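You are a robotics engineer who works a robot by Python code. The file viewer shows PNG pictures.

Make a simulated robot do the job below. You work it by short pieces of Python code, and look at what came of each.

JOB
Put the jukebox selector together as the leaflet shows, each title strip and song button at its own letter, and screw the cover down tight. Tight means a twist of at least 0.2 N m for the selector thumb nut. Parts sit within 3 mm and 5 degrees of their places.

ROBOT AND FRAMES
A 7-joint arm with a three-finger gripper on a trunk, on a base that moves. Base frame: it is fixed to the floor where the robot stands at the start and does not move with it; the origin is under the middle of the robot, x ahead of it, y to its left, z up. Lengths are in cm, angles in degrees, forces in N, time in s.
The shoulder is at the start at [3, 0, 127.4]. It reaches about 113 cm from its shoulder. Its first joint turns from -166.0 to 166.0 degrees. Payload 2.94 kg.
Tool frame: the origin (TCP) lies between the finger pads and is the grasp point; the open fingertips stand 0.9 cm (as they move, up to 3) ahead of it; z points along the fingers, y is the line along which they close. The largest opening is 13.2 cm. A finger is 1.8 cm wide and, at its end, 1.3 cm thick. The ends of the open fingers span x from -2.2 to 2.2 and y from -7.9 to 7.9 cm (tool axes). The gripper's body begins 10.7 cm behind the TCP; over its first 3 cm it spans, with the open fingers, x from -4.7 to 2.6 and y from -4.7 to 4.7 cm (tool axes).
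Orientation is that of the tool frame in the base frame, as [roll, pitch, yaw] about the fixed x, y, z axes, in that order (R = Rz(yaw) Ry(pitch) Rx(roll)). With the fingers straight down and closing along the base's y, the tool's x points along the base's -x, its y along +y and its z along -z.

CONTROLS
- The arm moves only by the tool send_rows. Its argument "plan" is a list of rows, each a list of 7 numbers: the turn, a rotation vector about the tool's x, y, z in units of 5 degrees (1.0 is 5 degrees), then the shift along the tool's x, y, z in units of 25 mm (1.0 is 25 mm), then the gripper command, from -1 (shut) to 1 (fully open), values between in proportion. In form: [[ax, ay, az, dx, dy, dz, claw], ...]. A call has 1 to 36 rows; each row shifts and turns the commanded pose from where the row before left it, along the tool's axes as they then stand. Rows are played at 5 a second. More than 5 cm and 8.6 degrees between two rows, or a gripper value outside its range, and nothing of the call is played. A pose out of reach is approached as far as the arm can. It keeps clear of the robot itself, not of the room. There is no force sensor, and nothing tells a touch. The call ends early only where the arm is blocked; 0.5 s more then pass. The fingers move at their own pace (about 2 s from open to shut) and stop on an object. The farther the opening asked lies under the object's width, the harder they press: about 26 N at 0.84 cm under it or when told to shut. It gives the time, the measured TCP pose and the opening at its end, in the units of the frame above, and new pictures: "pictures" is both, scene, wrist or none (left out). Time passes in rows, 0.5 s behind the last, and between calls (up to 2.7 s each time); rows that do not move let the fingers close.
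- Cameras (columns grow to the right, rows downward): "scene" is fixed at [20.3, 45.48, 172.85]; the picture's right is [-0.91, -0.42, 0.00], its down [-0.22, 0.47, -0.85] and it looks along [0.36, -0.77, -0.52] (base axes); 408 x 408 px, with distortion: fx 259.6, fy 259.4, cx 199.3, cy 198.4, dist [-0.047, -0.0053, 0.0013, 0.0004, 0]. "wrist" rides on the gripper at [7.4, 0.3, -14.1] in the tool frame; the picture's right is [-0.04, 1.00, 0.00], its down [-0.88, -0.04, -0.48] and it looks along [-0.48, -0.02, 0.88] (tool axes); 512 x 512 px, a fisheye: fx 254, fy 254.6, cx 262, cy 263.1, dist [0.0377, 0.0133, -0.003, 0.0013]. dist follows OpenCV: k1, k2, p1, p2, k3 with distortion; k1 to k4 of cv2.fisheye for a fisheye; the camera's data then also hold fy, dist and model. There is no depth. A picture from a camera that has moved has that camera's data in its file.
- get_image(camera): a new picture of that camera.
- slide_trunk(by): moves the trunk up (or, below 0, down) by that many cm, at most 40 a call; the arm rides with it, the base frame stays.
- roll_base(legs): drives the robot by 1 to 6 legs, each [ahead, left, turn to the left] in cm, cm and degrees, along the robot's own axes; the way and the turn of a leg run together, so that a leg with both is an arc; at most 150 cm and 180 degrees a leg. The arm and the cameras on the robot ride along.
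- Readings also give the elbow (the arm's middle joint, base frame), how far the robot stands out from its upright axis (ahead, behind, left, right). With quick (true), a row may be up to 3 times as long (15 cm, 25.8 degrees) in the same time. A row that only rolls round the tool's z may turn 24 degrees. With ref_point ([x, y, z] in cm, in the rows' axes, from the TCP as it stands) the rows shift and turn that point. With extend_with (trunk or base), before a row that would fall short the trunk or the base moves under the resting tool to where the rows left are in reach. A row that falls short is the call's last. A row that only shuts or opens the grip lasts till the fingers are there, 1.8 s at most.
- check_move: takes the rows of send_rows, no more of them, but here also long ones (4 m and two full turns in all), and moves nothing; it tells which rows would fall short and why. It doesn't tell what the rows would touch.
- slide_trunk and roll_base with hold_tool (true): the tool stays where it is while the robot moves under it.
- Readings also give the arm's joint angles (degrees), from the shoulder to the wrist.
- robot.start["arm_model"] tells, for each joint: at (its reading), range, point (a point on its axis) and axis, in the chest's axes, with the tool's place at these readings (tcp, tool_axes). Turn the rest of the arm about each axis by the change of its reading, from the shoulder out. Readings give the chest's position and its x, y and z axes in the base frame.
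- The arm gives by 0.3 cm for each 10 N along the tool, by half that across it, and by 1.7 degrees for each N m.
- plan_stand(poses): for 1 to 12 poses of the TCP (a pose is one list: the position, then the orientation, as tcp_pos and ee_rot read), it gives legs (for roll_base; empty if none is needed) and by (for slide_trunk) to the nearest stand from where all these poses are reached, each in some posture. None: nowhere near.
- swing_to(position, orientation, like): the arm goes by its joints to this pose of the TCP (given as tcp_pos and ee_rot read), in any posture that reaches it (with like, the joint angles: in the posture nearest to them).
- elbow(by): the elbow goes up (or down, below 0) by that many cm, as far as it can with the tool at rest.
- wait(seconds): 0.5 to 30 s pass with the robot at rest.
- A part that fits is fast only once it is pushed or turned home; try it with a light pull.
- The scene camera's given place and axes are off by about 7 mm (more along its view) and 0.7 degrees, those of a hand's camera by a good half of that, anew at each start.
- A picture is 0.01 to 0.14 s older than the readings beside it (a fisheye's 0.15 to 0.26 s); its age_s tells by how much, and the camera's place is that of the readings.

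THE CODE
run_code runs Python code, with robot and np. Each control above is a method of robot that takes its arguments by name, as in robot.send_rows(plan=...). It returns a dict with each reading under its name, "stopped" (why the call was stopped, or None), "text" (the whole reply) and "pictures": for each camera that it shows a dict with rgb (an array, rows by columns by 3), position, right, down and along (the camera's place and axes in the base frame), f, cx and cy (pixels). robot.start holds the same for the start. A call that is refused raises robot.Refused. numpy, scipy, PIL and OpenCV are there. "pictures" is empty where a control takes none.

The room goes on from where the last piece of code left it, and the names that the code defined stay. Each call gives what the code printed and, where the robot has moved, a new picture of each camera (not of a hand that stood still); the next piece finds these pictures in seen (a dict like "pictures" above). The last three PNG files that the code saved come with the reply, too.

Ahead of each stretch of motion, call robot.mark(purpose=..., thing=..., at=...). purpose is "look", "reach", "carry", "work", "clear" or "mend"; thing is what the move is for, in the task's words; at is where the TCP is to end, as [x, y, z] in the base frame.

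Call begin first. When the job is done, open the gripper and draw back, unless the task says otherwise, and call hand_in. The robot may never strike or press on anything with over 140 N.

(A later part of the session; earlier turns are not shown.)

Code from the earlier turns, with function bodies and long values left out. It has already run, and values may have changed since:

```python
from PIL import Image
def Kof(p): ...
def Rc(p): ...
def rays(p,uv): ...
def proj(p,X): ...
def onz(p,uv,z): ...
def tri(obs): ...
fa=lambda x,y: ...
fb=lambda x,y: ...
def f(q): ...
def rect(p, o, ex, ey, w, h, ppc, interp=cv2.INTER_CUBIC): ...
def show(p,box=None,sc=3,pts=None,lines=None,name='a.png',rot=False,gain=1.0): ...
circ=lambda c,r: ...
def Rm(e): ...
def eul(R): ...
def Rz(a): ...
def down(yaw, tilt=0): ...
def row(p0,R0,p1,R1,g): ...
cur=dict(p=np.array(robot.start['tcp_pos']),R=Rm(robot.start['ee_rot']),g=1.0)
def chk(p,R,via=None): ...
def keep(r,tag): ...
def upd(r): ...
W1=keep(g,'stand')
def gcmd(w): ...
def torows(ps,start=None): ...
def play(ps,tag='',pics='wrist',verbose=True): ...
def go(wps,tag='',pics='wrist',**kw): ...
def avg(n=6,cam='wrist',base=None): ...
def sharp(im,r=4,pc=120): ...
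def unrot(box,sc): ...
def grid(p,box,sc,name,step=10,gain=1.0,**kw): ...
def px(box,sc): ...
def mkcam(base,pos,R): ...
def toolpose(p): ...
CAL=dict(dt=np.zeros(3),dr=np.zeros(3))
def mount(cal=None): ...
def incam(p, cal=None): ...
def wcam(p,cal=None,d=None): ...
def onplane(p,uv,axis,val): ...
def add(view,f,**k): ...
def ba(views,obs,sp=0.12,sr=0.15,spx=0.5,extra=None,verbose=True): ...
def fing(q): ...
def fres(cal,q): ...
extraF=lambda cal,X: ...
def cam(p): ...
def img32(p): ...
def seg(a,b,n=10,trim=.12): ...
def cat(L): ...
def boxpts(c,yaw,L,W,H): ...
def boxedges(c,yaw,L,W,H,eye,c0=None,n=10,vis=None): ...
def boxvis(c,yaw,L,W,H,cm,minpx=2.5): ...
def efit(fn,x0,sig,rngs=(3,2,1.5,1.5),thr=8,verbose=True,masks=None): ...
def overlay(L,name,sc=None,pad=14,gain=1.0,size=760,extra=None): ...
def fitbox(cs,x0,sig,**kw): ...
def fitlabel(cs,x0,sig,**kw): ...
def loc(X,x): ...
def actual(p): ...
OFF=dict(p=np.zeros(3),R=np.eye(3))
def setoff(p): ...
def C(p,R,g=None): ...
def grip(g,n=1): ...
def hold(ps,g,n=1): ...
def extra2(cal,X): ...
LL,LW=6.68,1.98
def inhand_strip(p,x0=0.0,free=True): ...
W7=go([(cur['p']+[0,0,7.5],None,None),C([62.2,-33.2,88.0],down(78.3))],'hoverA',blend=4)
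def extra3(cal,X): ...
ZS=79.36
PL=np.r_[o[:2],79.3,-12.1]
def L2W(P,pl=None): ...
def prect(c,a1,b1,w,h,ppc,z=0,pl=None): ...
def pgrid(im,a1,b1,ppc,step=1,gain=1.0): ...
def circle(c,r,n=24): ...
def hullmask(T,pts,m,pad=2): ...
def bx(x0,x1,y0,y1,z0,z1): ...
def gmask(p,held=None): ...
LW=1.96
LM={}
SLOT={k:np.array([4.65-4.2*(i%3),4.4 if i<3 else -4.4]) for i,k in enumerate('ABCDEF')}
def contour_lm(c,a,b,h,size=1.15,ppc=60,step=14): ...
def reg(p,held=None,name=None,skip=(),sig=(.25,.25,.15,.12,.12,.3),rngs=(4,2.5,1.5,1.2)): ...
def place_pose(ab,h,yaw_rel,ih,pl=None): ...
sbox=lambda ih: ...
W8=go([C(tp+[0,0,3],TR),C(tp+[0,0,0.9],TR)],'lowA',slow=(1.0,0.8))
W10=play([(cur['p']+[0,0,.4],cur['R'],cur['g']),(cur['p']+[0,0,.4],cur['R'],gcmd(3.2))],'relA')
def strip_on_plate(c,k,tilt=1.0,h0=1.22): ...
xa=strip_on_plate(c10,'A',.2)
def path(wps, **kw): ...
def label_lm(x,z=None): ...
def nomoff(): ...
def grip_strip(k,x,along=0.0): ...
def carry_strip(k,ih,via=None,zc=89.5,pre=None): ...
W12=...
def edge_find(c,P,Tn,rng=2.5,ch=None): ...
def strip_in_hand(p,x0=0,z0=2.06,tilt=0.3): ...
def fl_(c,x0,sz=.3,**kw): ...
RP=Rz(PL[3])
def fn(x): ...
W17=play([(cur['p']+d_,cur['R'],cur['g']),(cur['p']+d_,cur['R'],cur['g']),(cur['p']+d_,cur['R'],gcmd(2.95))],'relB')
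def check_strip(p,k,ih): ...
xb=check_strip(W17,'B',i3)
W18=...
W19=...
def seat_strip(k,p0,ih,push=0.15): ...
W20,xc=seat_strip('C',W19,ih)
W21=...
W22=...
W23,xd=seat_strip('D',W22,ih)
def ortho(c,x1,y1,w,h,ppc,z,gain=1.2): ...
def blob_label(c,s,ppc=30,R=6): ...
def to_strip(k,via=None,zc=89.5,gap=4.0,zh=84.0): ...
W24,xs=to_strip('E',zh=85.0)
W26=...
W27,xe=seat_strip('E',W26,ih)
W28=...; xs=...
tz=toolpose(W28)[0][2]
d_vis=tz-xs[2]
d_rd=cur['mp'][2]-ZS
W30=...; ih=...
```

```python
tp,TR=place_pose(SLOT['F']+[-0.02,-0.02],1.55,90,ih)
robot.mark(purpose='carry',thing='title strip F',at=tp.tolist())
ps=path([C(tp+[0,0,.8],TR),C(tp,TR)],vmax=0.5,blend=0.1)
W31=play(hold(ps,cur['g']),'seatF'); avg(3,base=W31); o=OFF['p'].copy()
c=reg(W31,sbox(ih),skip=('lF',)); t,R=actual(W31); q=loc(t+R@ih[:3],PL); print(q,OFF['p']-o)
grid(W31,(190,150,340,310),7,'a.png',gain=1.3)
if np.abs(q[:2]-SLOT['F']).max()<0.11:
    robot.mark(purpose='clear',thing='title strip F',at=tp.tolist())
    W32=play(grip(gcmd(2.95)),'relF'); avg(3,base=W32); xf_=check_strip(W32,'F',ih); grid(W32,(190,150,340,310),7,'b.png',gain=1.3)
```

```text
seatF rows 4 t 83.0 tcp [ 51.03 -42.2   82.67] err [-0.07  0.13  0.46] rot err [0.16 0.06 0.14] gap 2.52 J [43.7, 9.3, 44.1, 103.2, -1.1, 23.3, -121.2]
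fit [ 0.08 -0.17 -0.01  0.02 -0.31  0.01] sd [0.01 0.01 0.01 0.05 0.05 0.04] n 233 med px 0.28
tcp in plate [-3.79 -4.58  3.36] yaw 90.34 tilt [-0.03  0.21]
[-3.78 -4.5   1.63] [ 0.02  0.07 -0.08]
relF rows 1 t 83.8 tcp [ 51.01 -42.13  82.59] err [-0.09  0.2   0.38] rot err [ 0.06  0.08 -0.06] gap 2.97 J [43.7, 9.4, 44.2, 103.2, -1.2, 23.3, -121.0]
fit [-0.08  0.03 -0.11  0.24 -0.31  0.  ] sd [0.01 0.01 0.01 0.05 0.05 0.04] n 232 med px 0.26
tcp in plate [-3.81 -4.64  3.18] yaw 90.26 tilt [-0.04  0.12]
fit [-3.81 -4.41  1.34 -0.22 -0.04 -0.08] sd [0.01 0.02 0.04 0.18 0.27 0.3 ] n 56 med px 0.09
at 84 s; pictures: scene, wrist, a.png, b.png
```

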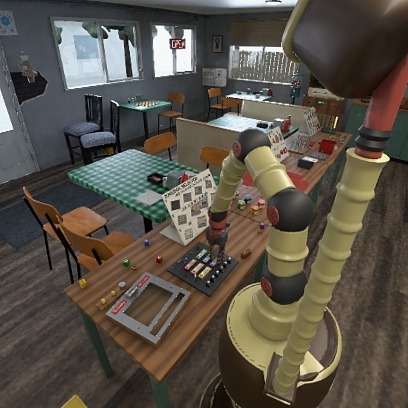

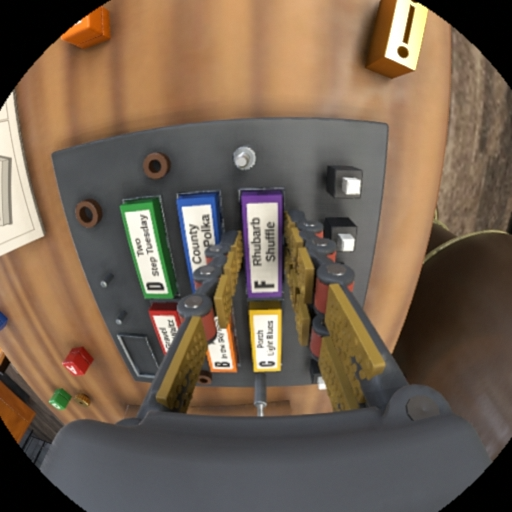

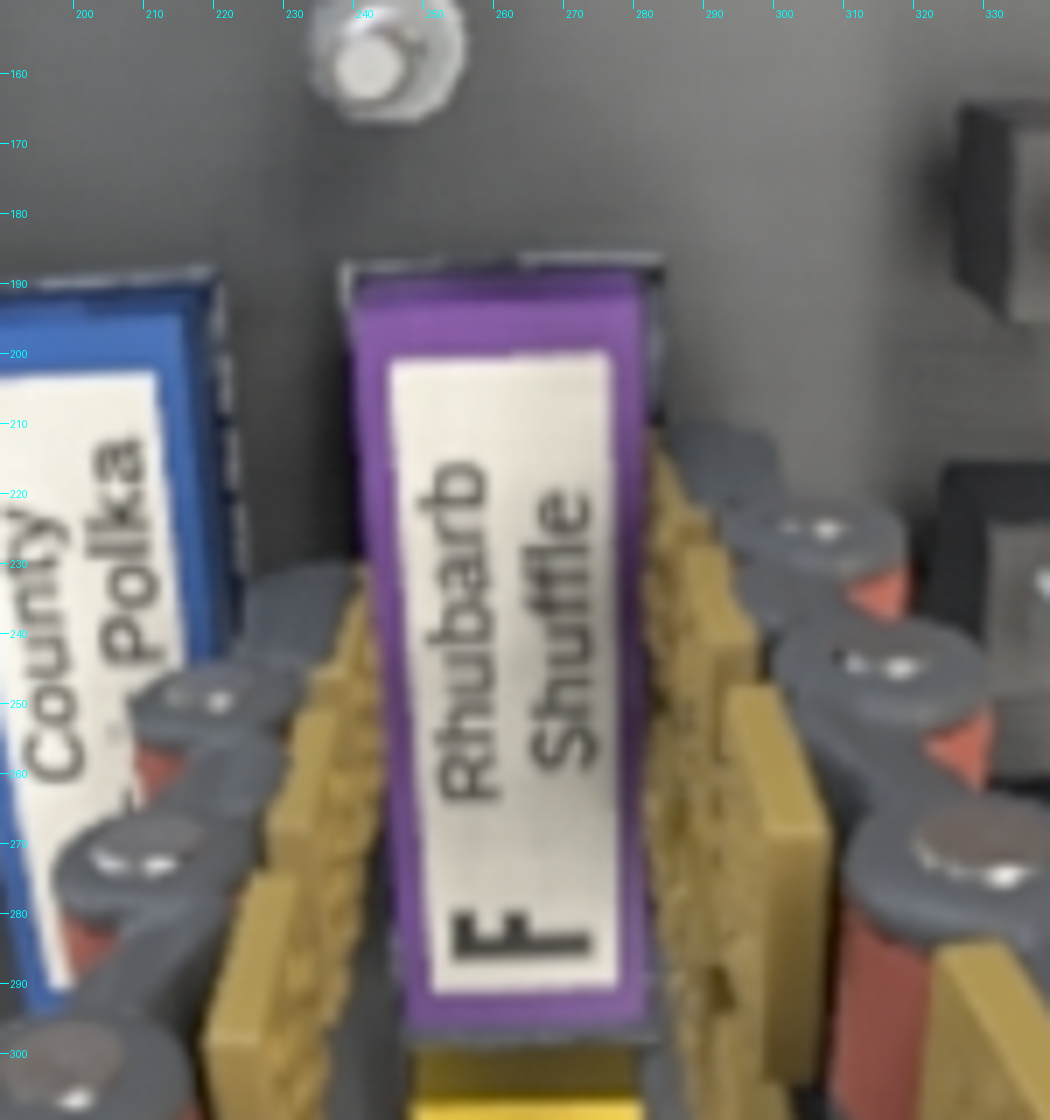

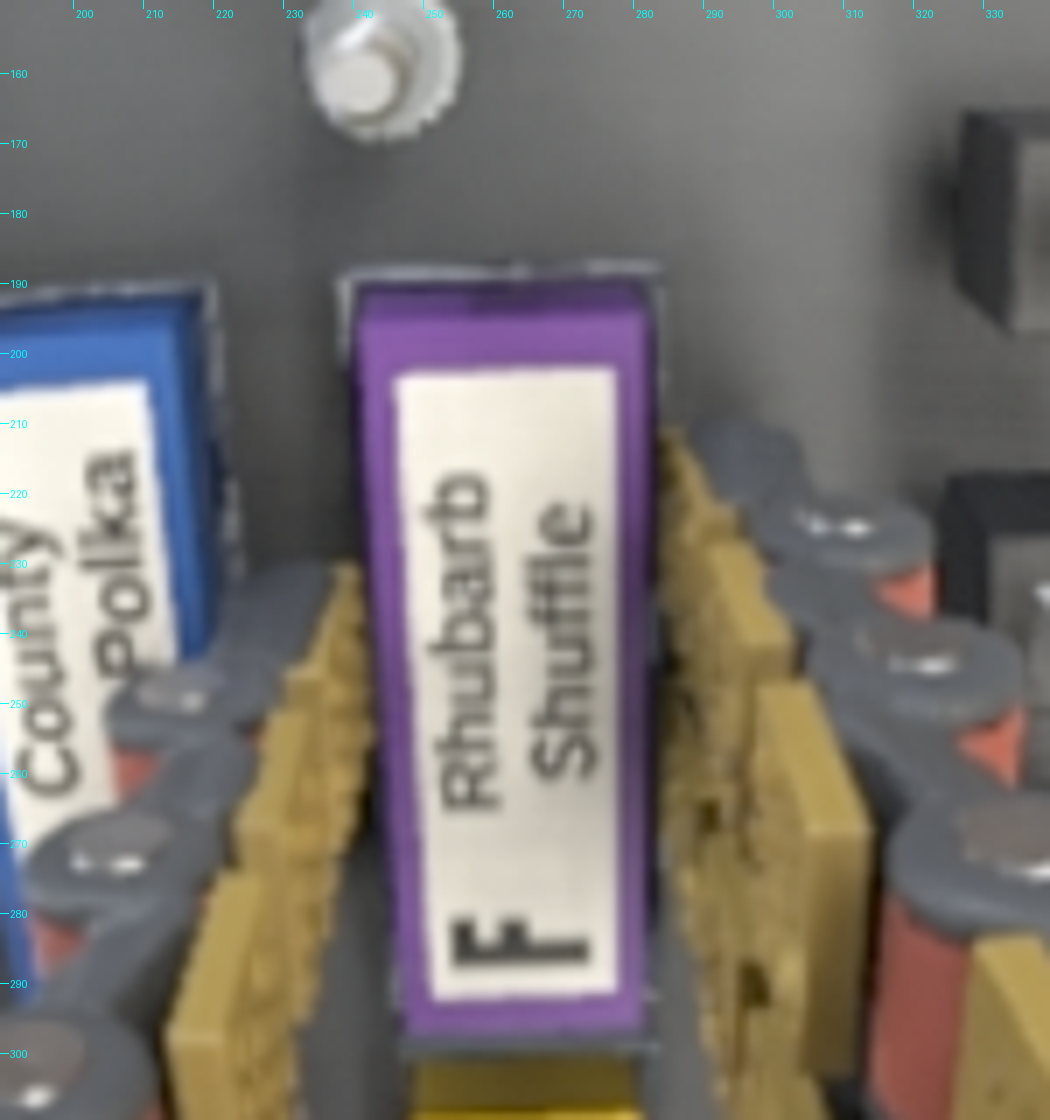

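```python
import time
# view, held x (None: nothing), strips on the plate, letters seen
JV=[(W7,.99,'','CDEF'),(W8,.99,'','CDEF'),(W10,.99,'','CDEF'),(W12,.07,'A','DEF'),(W17,.07,'A','DEF'),(W19,.1,'AB','DEF'),(W20,.1,'AB','DEF'),(W21,None,'','EF'),(W22,-.08,'ABC','F'),(W23,-.08,'ABC','F'),(W26,-.09,'ABCD',''),(W28,None,'DE',''),(W30,-.09,'ABCDE',''),(W32,-.15,'ABCDE',''),(W1,None,'','DEF')]
jm=[gmask(p,None if hx is None else sbox([hx,0,1.7 if hx==-.09 else 2.0])) for p,hx,_,_ in JV]
names=dict(hl=(.02,.15),hs=(.77,.2),oL=(24.94,.2),oW=(25.9,.2),sCa=(9.46,.2),sCb=(-7.81,.2),sCr=(.64,.1),sCR=(1.05,.1),sRa=(3.03,.2),sRb=(-10.53,.2),sRr=(.43,.1),sRR=(.82,.1),sLa=(3.03,.2),sLb=(10.53,.2),hS=(1.32,.2),LL=(LL,.1),LW=(LW,.05),
 drx=(0,.12),dry=(0,.12),drz=(0,.1),fs=(0,.003))
for k,x in zip('ABCDEF',(xa,xb,xc,xd,xe,xf_)): names.update({k+'a':(x[0],.1),k+'b':(x[1],.1),k+'y':(x[3],.5)})
NK=list(names); nx=len(NK)
lab0=boxedges([0,0,0],90,1,1,0,None,n=8)
def model(q):
    M={'outline':boxedges([0.03,0,0],0,q['oL'],q['oW'],0,None,n=20)}
    M['sockC']=cat([circle([q['sCa'],q['sCb'],q['hs']],q['sCr'],12),circle([q['sCa'],q['sCb'],q['hs']],q['sCR'],14)])
    for s in 'RL': M['sock'+s]=cat([circle([q['s'+s+'a'],q['s'+s+'b'],q['hs']],q['sRr'],10),circle([q['s'+s+'a'],q['s'+s+'b'],q['hs']],q['sRR'],12)])
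    for k in 'ABCDEF':
        R=Rz(q[k+'y']); M['s'+k]=((lab0[0]*[q['LW'],q['LL'],1])@R.T+[q[k+'a'],q[k+'b'],q['hS']],lab0[1]@R.T)
    return M
LMold=dict(LM)
for k in 'CDEF': LMold['l'+k]=contour_lm(cam(W7),*SLOT[k],0.02)
luv={k:proj(cam(W7),L2W(LMold['l'+k][0])) for k in 'CDEF'}
def jcam(p,q,d):
    c=wcam(p,dict(dt=CAL['dt'],dr=CAL['dr']+[q['drx'],q['dry'],q['drz']]),d); c['f']=254.0*(1+q['fs']); c['fy']=254.6*(1+q['fs']); return c
def fnj(x):
    q=dict(zip(NK,x)); D=x[nx:].reshape(-1,6); M={k:(L2W(a),b@RP.T) for k,(a,b) in model(q).items()}; c0=jcam(W7,q,D[0]); out=[]
    for k in 'CDEF': M['l'+k]=(onz(c0,luv[k],PL[2]+q['hl']),LMold['l'+k][1]@RP.T)
    for j,(p,_,ss,ls) in enumerate(JV):
        c=jcam(p,q,D[j]); c['mask']=jm[j]
        out.append((c,)+cat([M[k] for k in ['outline','sockC','sockR','sockL']+['s'+s for s in ss]+['l'+s for s in ls]]))
    return out
t0=time.time()
x0=np.r_[[names[k][0] for k in NK],np.zeros(6*len(JV))]; sg=np.r_[[names[k][1] for k in NK],np.tile([.12,.12,.12,.12,.12,.12],len(JV))]
def efit2(fn,x0,sig,xs,rngs,thr=6,nx=0):
    x=xs.copy()
    for rng in rngs:
        M=[]
        for c,P,Tn in fn(x):
            q,n,b=edge_find(c,P,Tn,rng); ok=(b>thr)&~c['mask'][np.clip(q[:,1].round().astype(int),0,511),np.clip(q[:,0].round().astype(int),0,511)]; M.append((q,n,ok))
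        res=lambda x:[(((proj(c,P)-q)*n).sum(1))[ok] for (c,P,_),(q,n,ok) in zip(fn(x),M)]
        r0=res(x); vid=np.concatenate([np.full(len(r),j) for j,r in enumerate(r0)]); r0=np.concatenate(r0); J=np.zeros((len(r0),len(x)))
        for i in list(range(nx+6)):
            e=np.zeros(len(x)); e[i]=sig[i]*1e-2; J[:,i]=(np.concatenate(res(x+e))-r0)*100
        for i in range(6):
            e=np.zeros(len(x)); e[nx+6+i::6]=sig[nx+6+i::6]*1e-2; dr=(np.concatenate(res(x+e))-r0)*100; m=vid>0; J[np.where(m)[0],nx+6*vid[m]+i]=dr[m]
        dz=np.zeros(len(x)); z=(x-x0)/sig
        for _ in range(8):
            r=r0+J@dz; w=1/(1+(r/.5)**2)/.6**2; dz=np.linalg.solve(J.T@(J*w[:,None])+np.eye(len(x)),-(J.T@(w*r0))-z)
        x=x+dz*sig
    r=r0+J@dz; print('med',[round(float(np.median(np.abs(r[vid==j]))),2) for j in range(vid.max()+1)]); return x
xs0=x0.copy(); xs0[nx:]=np.concatenate([p.get('d',np.zeros(6)) for p,_,_,_ in JV])
xj=efit2(fnj,x0,sg,xs0,(3,2,1.3,1.2,1.2),nx=nx); Q=dict(zip(NK,xj))
print({k:round(float(v),3) for k,v in Q.items()}); print(xj[nx:].reshape(-1,6)); print(time.time()-t0)
```

```text
med [0.01, 0.15, 0.14, 0.11, 0.16, 0.11, 0.12, 0.19, 0.13, 0.17, 0.1, 0.19, 0.13, 0.13, 0.19]
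{'hl': 0.16, 'hs': 0.91, 'oL': 24.859, 'oW': 25.981, 'sCa': 9.476, 'sCb': -7.806, 'sCr': 0.638, 'sCR': 1.053, 'sRa': 3.053, 'sRb': -10.502, 'sRr': 0.434, 'sRR': 0.837, 'sLa': 3.088, 'sLb': 10.533, 'hS': 1.463, 'LL': 6.676, 'LW': 1.953, 'drx': 0.037, 'dry': -0.019, 'drz': 0.099, 'fs': 0.0, 'Aa': 4.745, 'Ab': 4.429, 'Ay': -0.037, 'Ba': 0.504, 'Bb': 4.454, 'By': -0.136, 'Ca': -3.679, 'Cb': 4.426, 'Cy': -0.157, 'Da': 4.672, 'Db': -4.433, 'Dy': -0.028, 'Ea': 0.44, 'Eb': -4.435, 'Ey': -0.178, 'Fa': -3.81, 'Fb': -4.406, 'Fy': -0.224}
[[ 0.01  0.01  0.03 -0.05  0.04 -0.02]
 [-0.03 -0.03  0.21  0.    0.02  0.  ]
 [ 0.01  0.07 -0.03  0.02  0.01  0.04]
 [ 0.12  0.   -0.05 -0.04 -0.02  0.02]
 [ 0.07  0.02 -0.01 -0.01 -0.01 -0.03]
 [ 0.02  0.06 -0.07  0.06 -0.02 -0.05]
 [ 0.04 -0.02 -0.06 -0.04  0.09 -0.02]
 [-0.02  0.06 -0.1   0.    0.05  0.02]
 [ 0.13 -0.08 -0.04  0.01  0.06  0.03]
 [ 0.1   0.11 -0.1  -0.04 -0.05 -0.05]
 [-0.   -0.2  -0.15 -0.02 -0.03 -0.05]
 [ 0.    0.01  0.13  0.01 -0.03  0.06]
 [-0.    0.11  0.41 -0.03 -0.06 -0.03]
 [-0.01  0.05 -0.04  0.02 -0.01  0.05]
 [ 0.1   0.01  0.11  0.03 -0.04 -0.07]]
1.229844331741333
at 84 s; pictures: none, as the robot has not moved
```

```python
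CAL['dr']=CAL['dr']+[Q['drx'],Q['dry'],Q['drz']]
for (p,_,_,_),d in zip(JV,xj[nx:].reshape(-1,6)): p['d']=d
PL[2]=79.44
LM={k:(a-[0,0,.14],b) for k,(a,b) in model(Q).items()}
JC={}
for (p,_,_,_),m in zip(JV,jm): c=cam(p); c['mask']=m; JC[p['tag']]=c
print(list(JC))
def pfit(shape,x0,sig,tags,name=None,**kw):
    def fn(x):
        out=[]
        for t in tags:
            P,Tn=shape(x,JC[t]); out.append((JC[t],L2W(P),Tn@RP.T))
        return out
    x=efit(fn,x0,sig,**{'rngs':(2.5,1.5,1.2),**kw})
    if name: overlay(efit.last[:6],name,size=300,pad=8,gain=1.4)
    return x
tg=['hoverA','lowA','relA','lowB','lowC','lowE','lowF','relF']
pinR=pfit(lambda x,c:circle(x[:3],x[3],14),[9.5,-2,1.25,.28],[.2,.2,.3,.1],tg,'a.png')
pinL=pfit(lambda x,c:circle(x[:3],x[3],14),[9.5,2,1.25,.28],[.2,.2,.3,.1],tg)
tipR=pfit(lambda x,c:circle(x[:3],x[3],14),[-2.98,-10.72,5.15,.25],[.2,.2,.3,.1],['lowD','seatD','lowE','lowF','relF'],'b.png')
shR=pfit(lambda x,c:circle(x[:3],x[3],14),[-2.98,-10.72,3.4,.55],[.2,.2,.3,.1],['lowD','seatD','lowE','lowF','relF'])
def stems(x,c): return cat([boxedges([x[0],x[1]+x[2]*(i-2.5),x[3]],0,x[4],x[4],0,None,n=4) for i in range(6)])
st=pfit(stems,[-8.98,0,3.6,2.85,.9],[.2,.2,.05,.3,.1],tg+['lowD'],'c.png')
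```

```text
['hoverA', 'lowA', 'relA', 'lowB', 'relB', 'lowC', 'seatC', 'overD', 'lowD', 'seatD', 'lowE', 'overF', 'lowF', 'relF', 'stand']
fit [ 9.51 -2.01  1.29  0.27] sd [0.01 0.01 0.02 0.  ] n 112 med px 0.22
fit [9.53 1.99 1.28 0.28] sd [0.01 0.01 0.02 0.  ] n 109 med px 0.15
fit [ -2.91 -10.72   5.44   0.23] sd [0.01 0.01 0.02 0.  ] n 70 med px 0.54
fit [ -2.97 -10.7    3.48   0.57] sd [0.01 0.   0.02 0.  ] n 68 med px 0.25
fit [-8.98  0.    3.6   2.85  0.84] sd [0.   0.   0.   0.01 0.  ] n 581 med px 0.13
at 84 s; pictures: a.png, b.png, c.png
```

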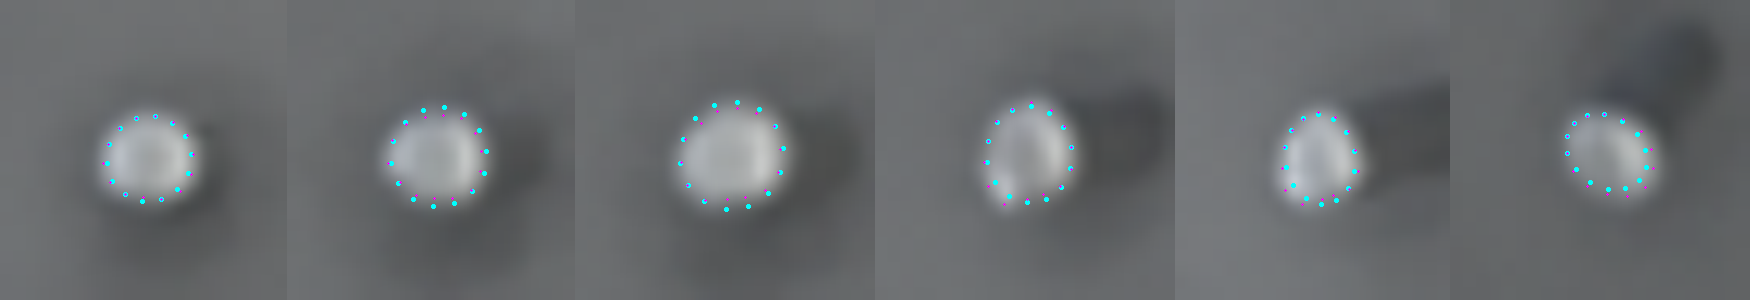

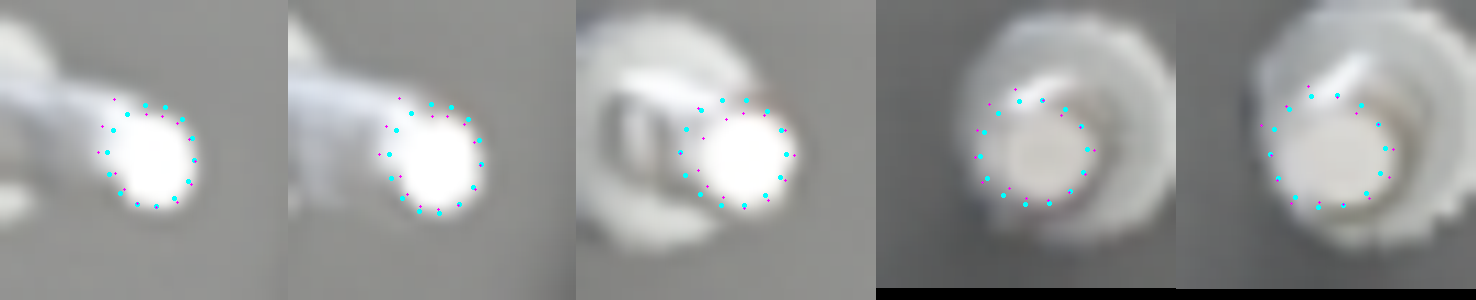

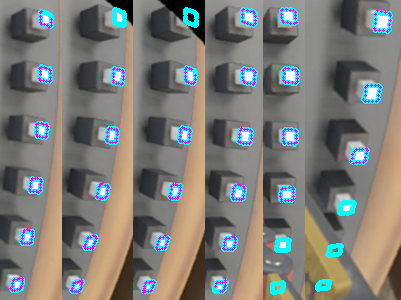

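```python
ims=[pgrid(prect(JC[t],13,13,12,7,65,0.4),13,13,65,gain=1.5) for t in ('lowB','lowC','lowF','relF')]
o=Image.new('RGB',(1560,910))
for i,im in enumerate(ims): o.paste(im,(780*(i%2),455*(i//2)))
o.save('a.png')
grid(W21,(15,105,135,280),7,'b.png',gain=1.2)
grid(W24,(345,170,512,370),7,'c.png',gain=1.2)
```

```text
at 84 s; pictures: a.png, b.png, c.png
```

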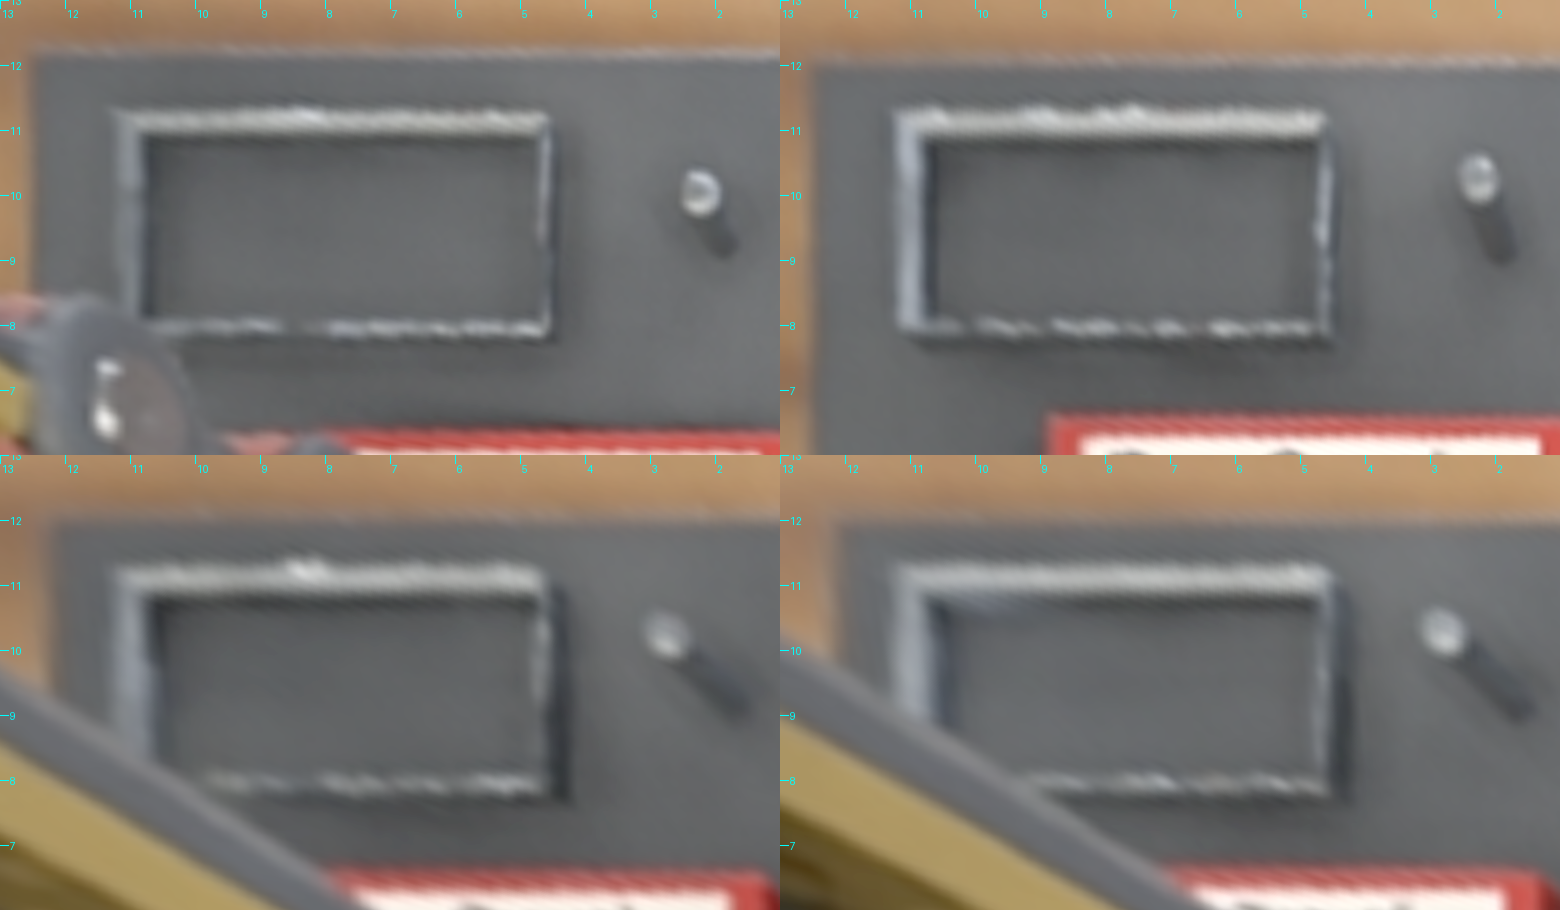

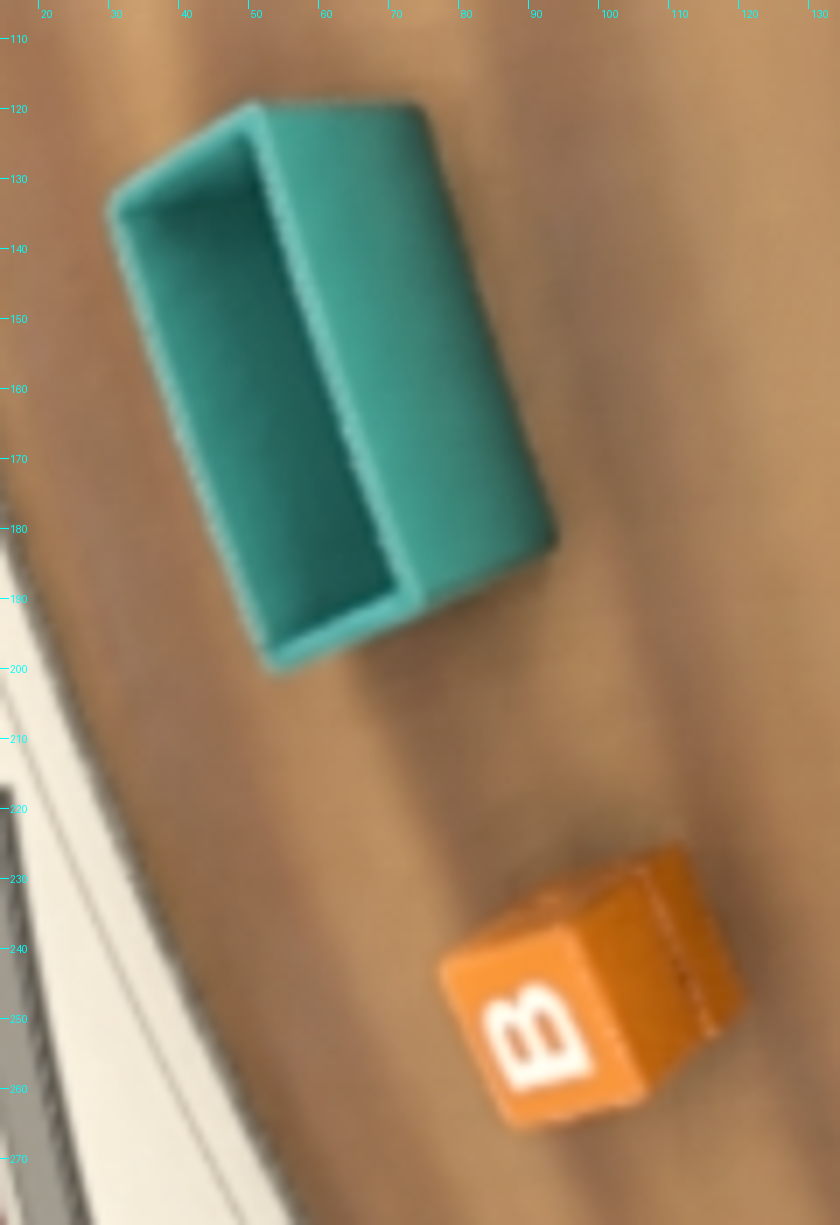

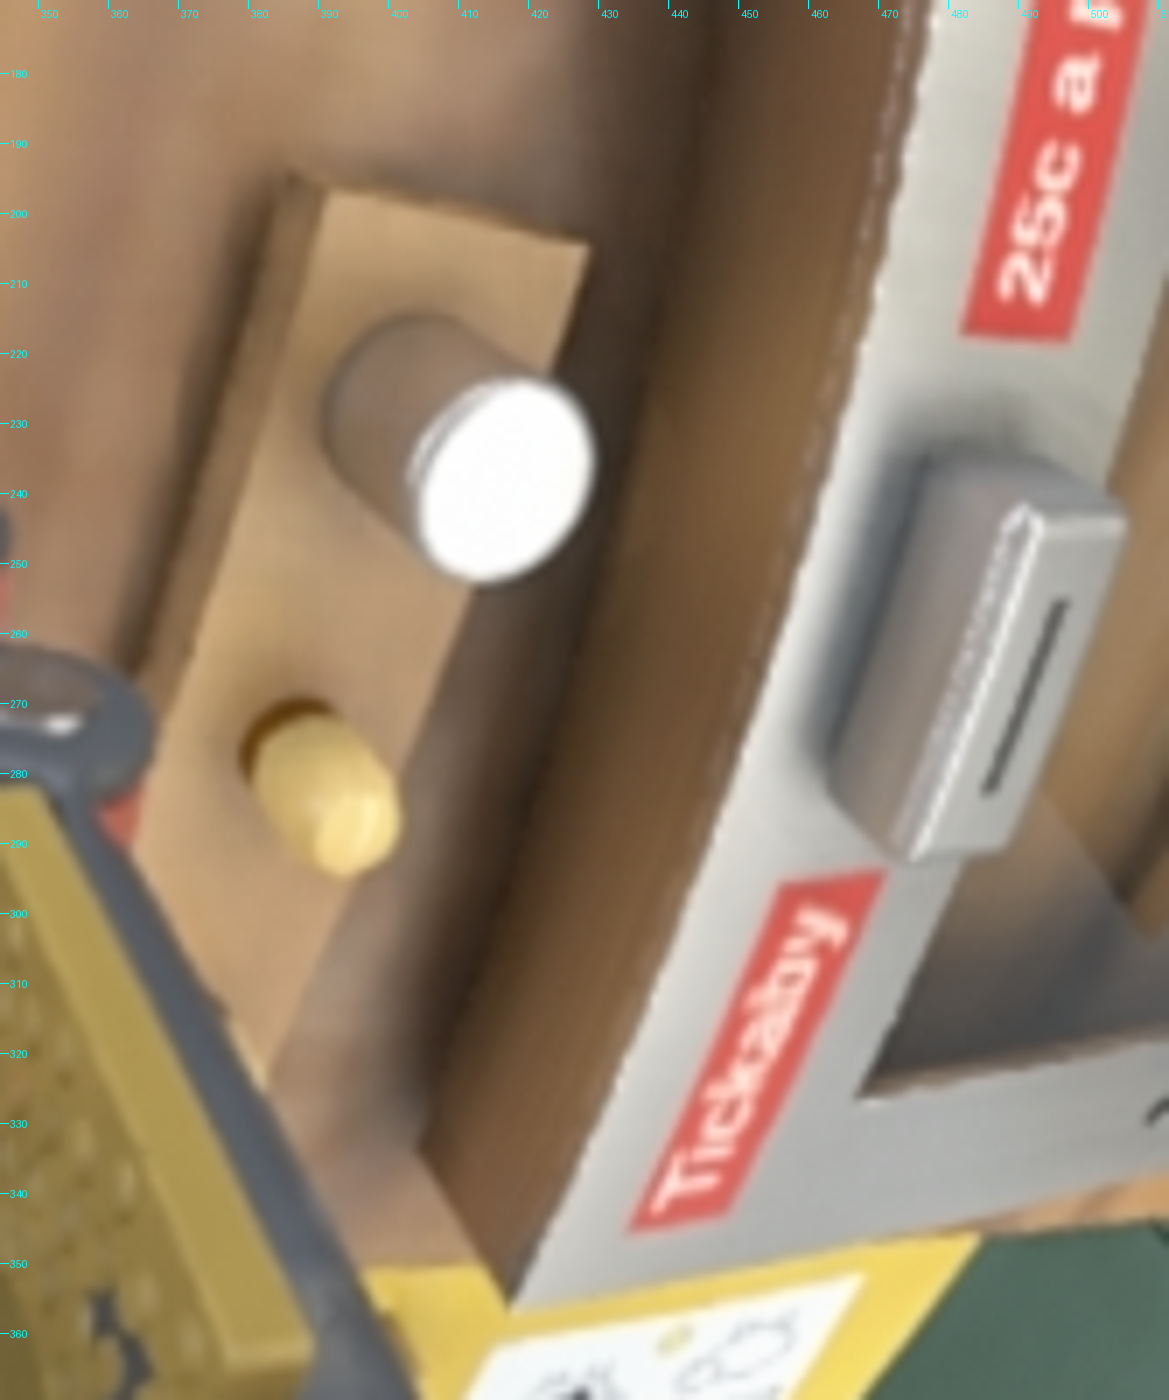

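```python
LM['pins']=cat([circle([9.52,-2,1.285],.275,10),circle([9.52,2,1.285],.275,10)]); LM['stems']=stems([-8.98,0,3.6,2.85,.84],None)
STEM={k:np.array([-8.98,9.0-3.6*i]) for i,k in enumerate('ABCDEF')}
LMs={k:cat([boxedges([*STEM[k],2.85],0,.84,.84,0,None,n=4)]) for k in 'ABCDEF'}; LM.pop('stems'); LM.update({'st'+k:v for k,v in LMs.items()})
c21,c28=JC['overD'],JC['overF']; c18=cam(W18); c18['mask']=gmask(W18)
b21=px((15,105),7)
q=onz(c21,[b21(103,205),b21(256,98),b21(420,607),b21(268,678)],81.3); print(q, q.mean(0))
xT=fitbox([c21,c28,c18],[*q.mean(0),78,6.0,2.8,3.0],[.3,.3,.3,3,.3,.3,.3],rngs=(3,2,1.5,1.2)); overlay(efit.last,'a.png',size=600)
xK=fitbox([JC['lowF'],JC['relF'],c28,JC['lowE']],[39.2,-54.54,81.23,64.2,5.6,2.3,3.0],[.3,.3,.3,3,.3,.3,.3],rngs=(3,2,1.5,1.2)); overlay(efit.last,'b.png',size=500)
```

```text
[[ 58.39 -72.18  81.3 ]
 [ 55.73 -71.81  81.3 ]
 [ 56.73 -66.06  81.3 ]
 [ 59.34 -66.47  81.3 ]] [ 57.55 -69.13  81.3 ]
fit [ 57.71 -69.16  81.22  80.43   5.9    2.52   3.12] sd [0.02 0.01 0.02 0.22 0.01 0.01 0.02] n 188 med px 0.44
fit [ 39.35 -54.52  81.24  64.38   5.58   2.11   3.11] sd [0.01 0.01 0.01 0.17 0.02 0.01 0.02] n 182 med px 0.18
at 84 s; pictures: a.png, b.png
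```

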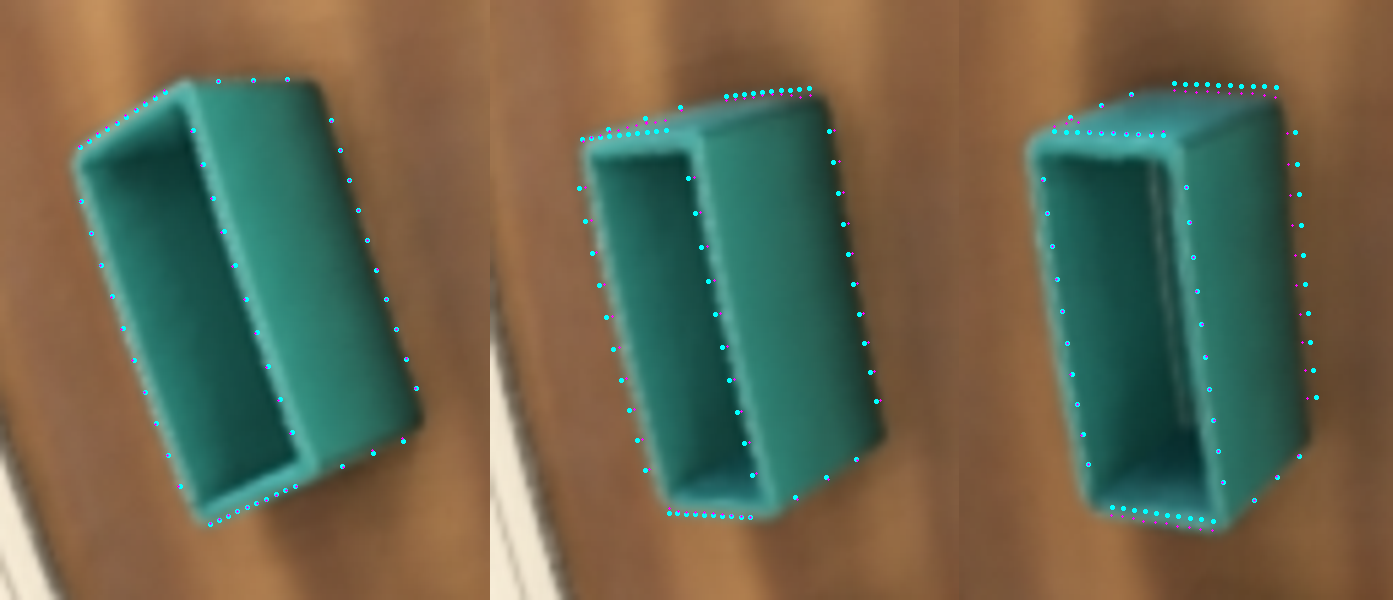

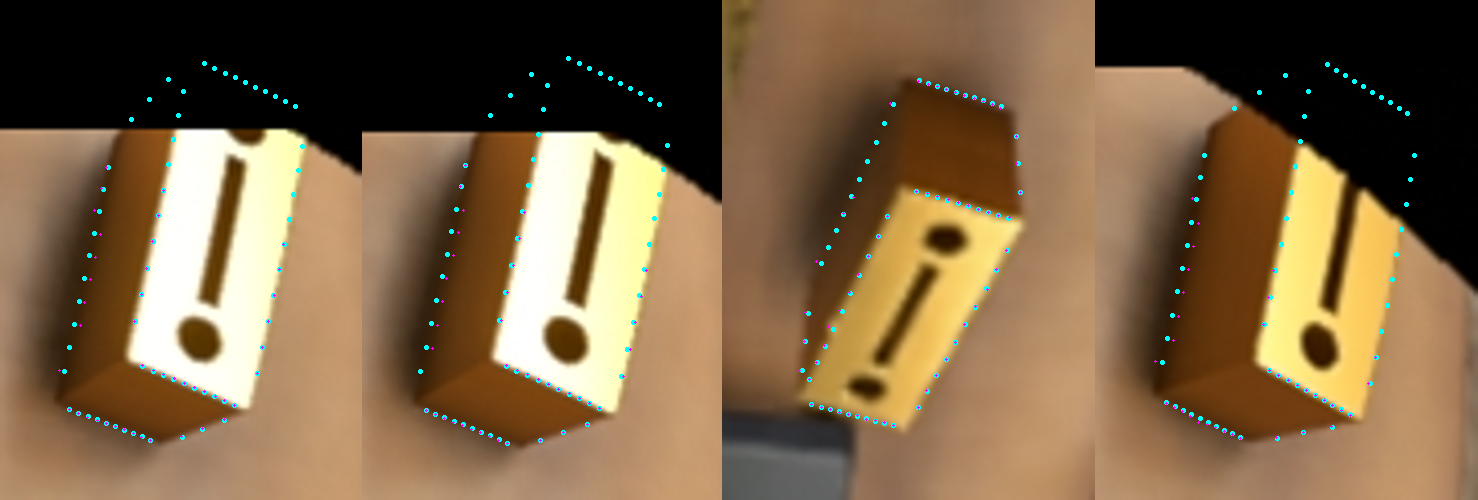

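```python
def reach(name,xy,yaw,zh,gap,zg,zc=90.0,via=None,tilt=0):
    nomoff(); OFF['p']=np.array([.05,-.22,-.3]); robot.mark(purpose='reach',thing=name,at=[float(xy[0]),float(xy[1]),float(zg)])
    up=cur['p'].copy(); up[2]=zc
    w=[(up,None,None)]+(via or [])+[C([xy[0],xy[1],max(zc-.5,zh+2.5)],down(yaw,tilt),gcmd(gap)),C([xy[0],xy[1],zh],down(yaw,tilt))]
    ps=path(w,blend=4); t=robot.check_move(plan=torows(ps[:36]))['text']
    if 'every row' not in t: print(t); return
    p=play(ps,'over '+name); avg(4,base=p); setoff(p); return p
W33=reach('coin box',[57.6,-69.15],80.4,85.3,4.4,82.2,zc=90.5)
c=cam(W33); top,bot=boxpts([57.6,-69.15,81.22],80.4,6.0,2.8,3.05)
grid(c,(200,170,330,310),8,'a.png',lines=[(np.r_[top,top[:1]],'red'),(np.r_[bot,bot[:1]],'yellow')])
```

```text
over coin box rows 12 t 86.6 tcp [ 57.57 -69.17  85.05] err [-0.08  0.2   0.05] rot err [0.17 0.38 0.  ] gap 4.36 J [56.3, 38.0, 27.3, 66.9, 0.0, 47.8, -136.8]
at 87 s; pictures: scene, wrist, a.png
```

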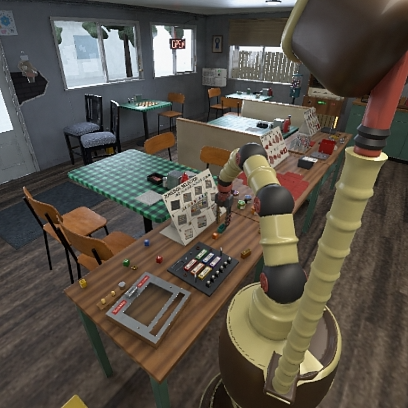

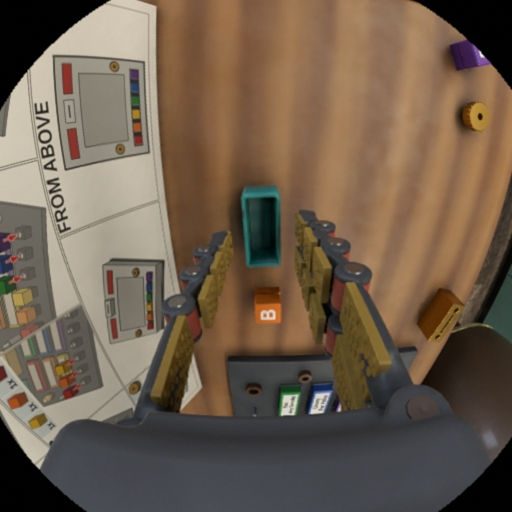

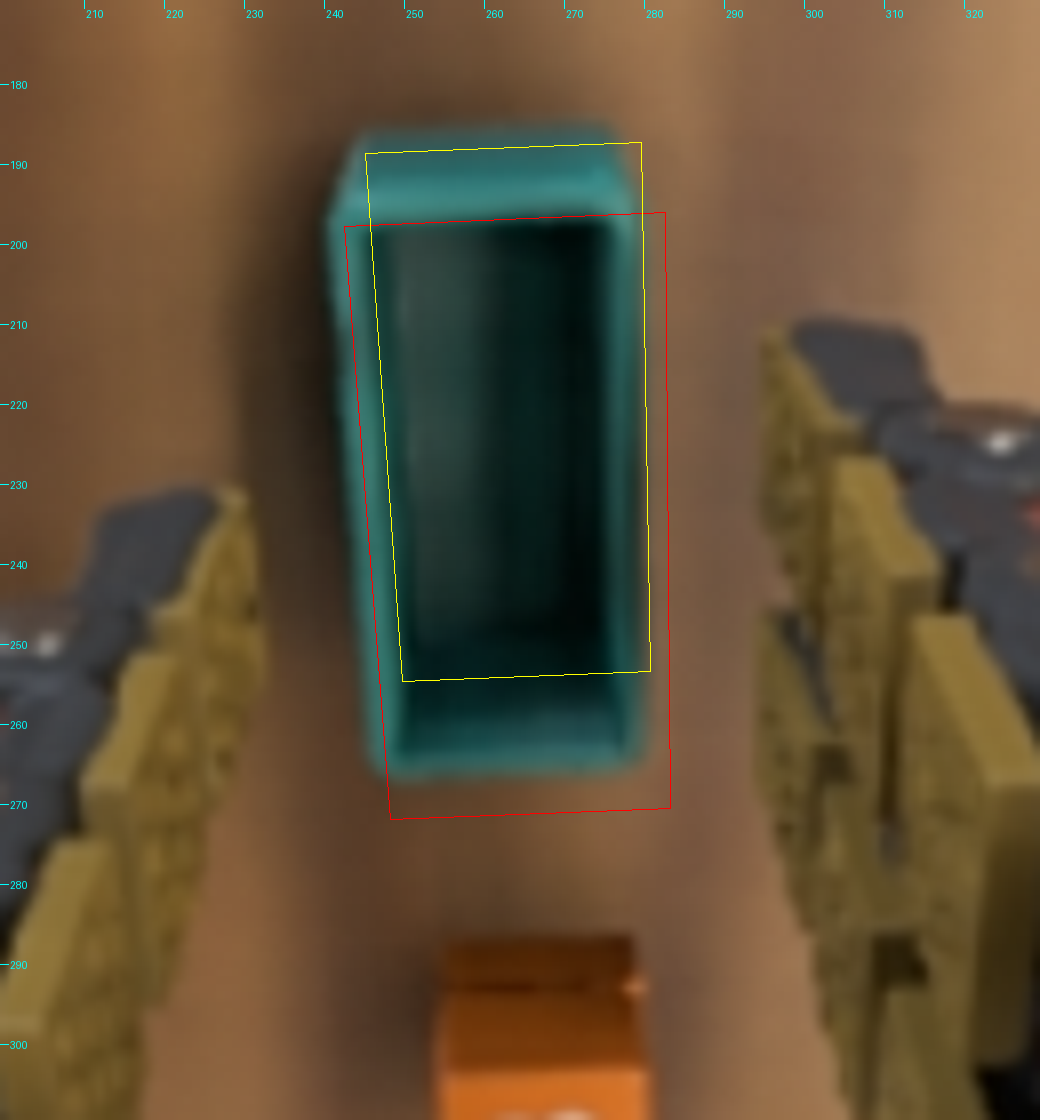

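```python
def tealshape(c,yaw,R=None,L=6.0,W=2.8,H=3.03,t=0.25):
    # local x points away from the camera; top at z=0
    E=[seg([-L/2,W/2,0],[L/2,W/2,0],10),seg([-L/2,-W/2,0],[L/2,-W/2,0],10),seg([L/2,-W/2,0],[L/2,W/2,0],8,.2),seg([-L/2,-W/2,-H],[-L/2,W/2,-H],8,.2),seg([-L/2+t,-W/2,0],[-L/2+t,W/2,0],6,.25)]
    P,Tn=cat(E); R=Rz(yaw) if R is None else R; return P@R.T+c,Tn@R.T
x=efit(lambda x:[(c,)+tealshape(x[:3],x[3],None,*x[4:])],[57.72,-69.45,81.22,80.4,6.0,2.8,3.03,.25],[.3,.3,.1,2,.1,.1,.05,.05],rngs=(2.5,1.5,1.2),thr=5); overlay(efit.last,'a.png'); xT=x
def grip_at(name,h,R,gw,n=2):
    robot.mark(purpose='reach',thing=name,at=[float(v) for v in h])
    ps=path([C(h,R)],slow=(1.0,0.8))
    p=play(hold(hold(ps,cur['g']),gcmd(gw),n),'grip '+name); avg(4,base=p); return p
W34=grip_at('coin box',[x[0],x[1],82.2],down(x[3]),2.3)
grid(W34,(200,170,330,330),7,'b.png',gain=1.4)
```

```text
fit [ 57.73 -69.48  81.12  80.12   5.79   2.72   3.01   0.22] sd [0.01 0.04 0.09 0.27 0.04 0.02 0.05 0.02] n 42 med px 0.07
grip coin box rows 6 t 88.7 tcp [ 57.61 -69.55  82.2 ] err [-0.09  0.08  0.09] rot err [0.51 0.08 0.23] gap 2.78 J [56.6, 40.5, 28.0, 65.8, 0.5, 45.5, -137.5]
at 89 s; pictures: scene, wrist, a.png, b.png
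```

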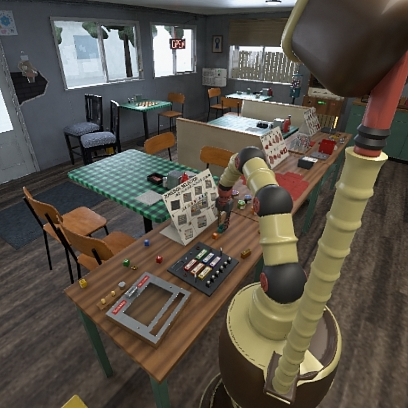

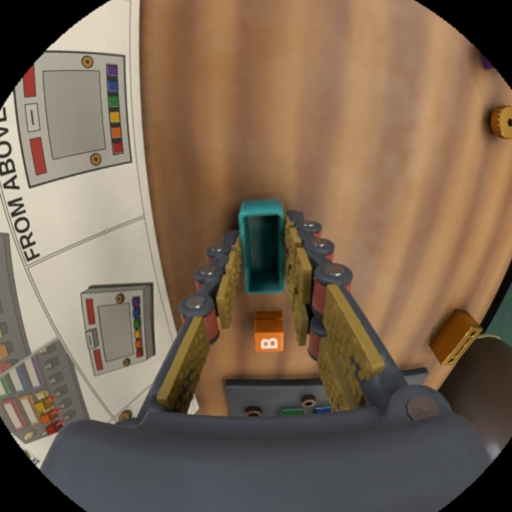

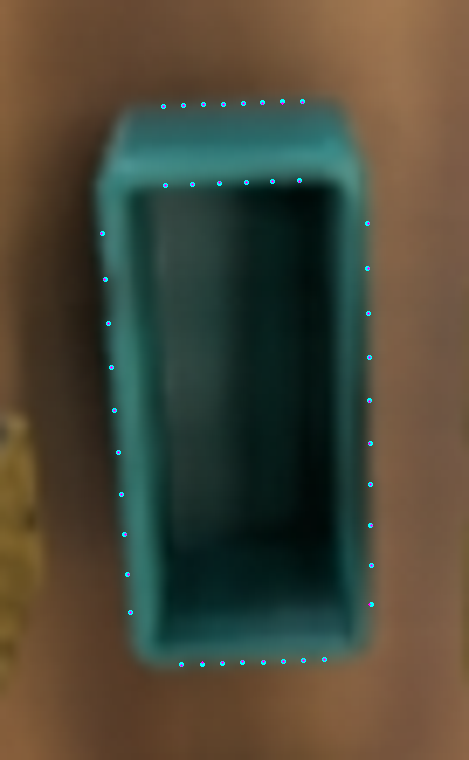

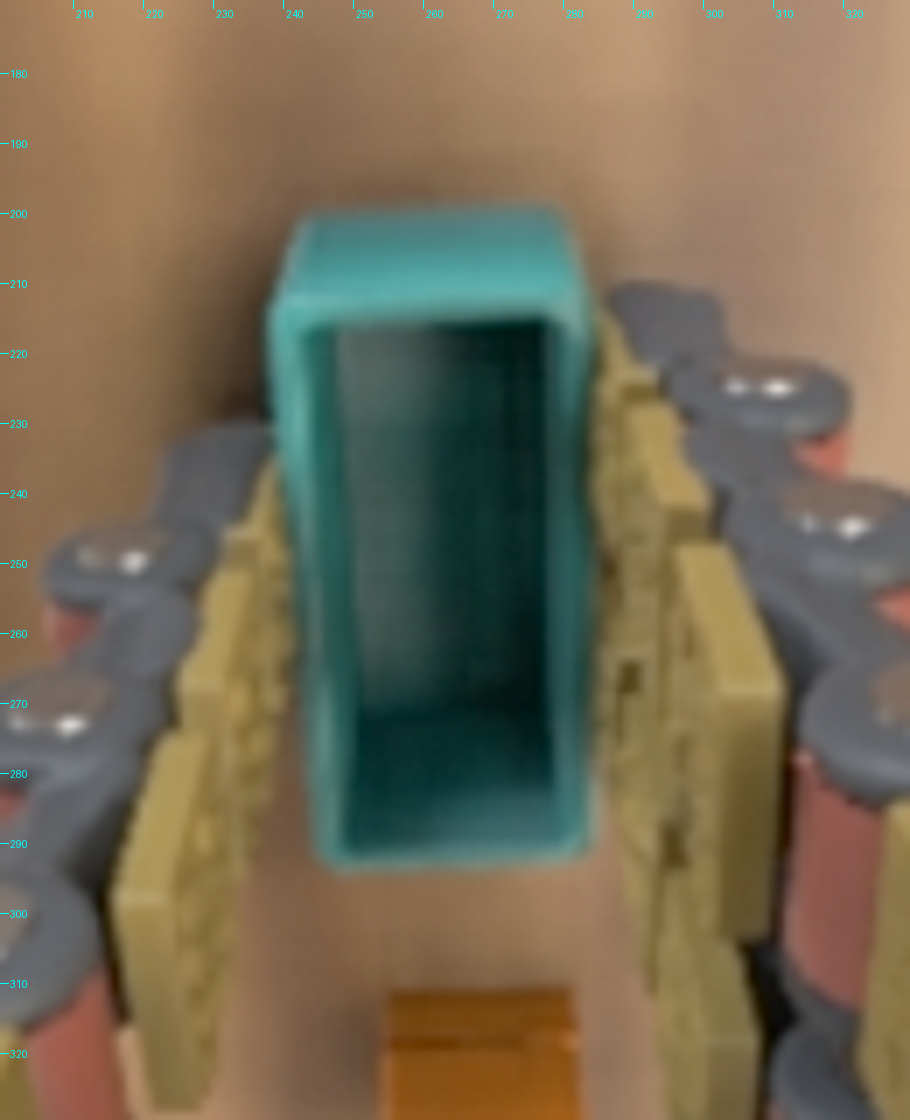

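```python
FL=np.diag([-1.,1,-1])
def teal_in_hand(p,z0):
    T=incam(p)
    return efit(lambda x:[(T,)+tealshape(x[:3],0,Rz(x[3])@FL,x[4],2.78,3.01,.22)],[0,0,z0,0,5.85],[.3,.2,.08,1.5,.1],rngs=(3,2,1.2),thr=5)
ih=teal_in_hand(W34,1.02); overlay(efit.last,'b.png')
def carry(name,ab,h,yawrel,ih,held,dz=1.3,zc=89.5,via=None,skip=()):
    nomoff(); OFF['p']=np.array([.05,-.25,-.3]); tp,TR=place_pose(ab,h,yawrel,ih)
    robot.mark(purpose='carry',thing=name,at=tp.tolist())
    up=cur['p'].copy(); up[2]=zc
    ps=path([(up,None,None)]+(via or [])+[C([tp[0],tp[1],max(zc-.5,tp[2]+dz+2)],TR),C(tp+[0,0,dz],TR)],blend=4,slow=(1.0,0.8))
    t=robot.check_move(plan=torows(ps[:36]))['text']
    if 'every row' not in t: print(t); return
    p=play(ps,'low '+name); avg(5,base=p)
    reg(p,held,'a.png',skip=skip); t,R=actual(p); print('part in plate',loc(t+R@ih[:3],PL),'goal',ab,h); return p
POCK=np.array([9.53,7.88]); hb=bx(-3.1,3.1,-1.45,1.45,.9,4.1)
W35=carry('coin box',POCK,3.03,90,ih,hb,zc=88.5)
ih=teal_in_hand(W35,ih[2])
```

```text
fit [-0.08 -0.03  0.99 -0.2   5.69] sd [0.03 0.01 0.05 0.28 0.03] n 42 med px 0.21
low coin box rows 15 t 92.1 tcp [ 66.62 -32.67  84.79] err [-0.17  0.31  0.33] rot err [ 0.39 -0.09 -0.  ] gap 2.78 J [24.4, 15.7, 39.2, 93.8, 0.7, 31.2, -102.9]
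fit [ 0.17 -0.01  0.04 -0.11  0.12  0.  ] sd [0.01 0.01 0.02 0.05 0.05 0.02] n 313 med px 0.16
tcp in plate [9.53 7.9  5.37] yaw 89.81 tilt [-0.01 -0.13]
part in plate [9.56 7.99 4.38] goal [9.53 7.88] 3.03
fit [-0.1  -0.05  0.97  0.09  5.75] sd [0.03 0.01 0.05 0.28 0.03] n 42 med px 0.31
at 92 s; pictures: scene, wrist, b.png, a.png
```

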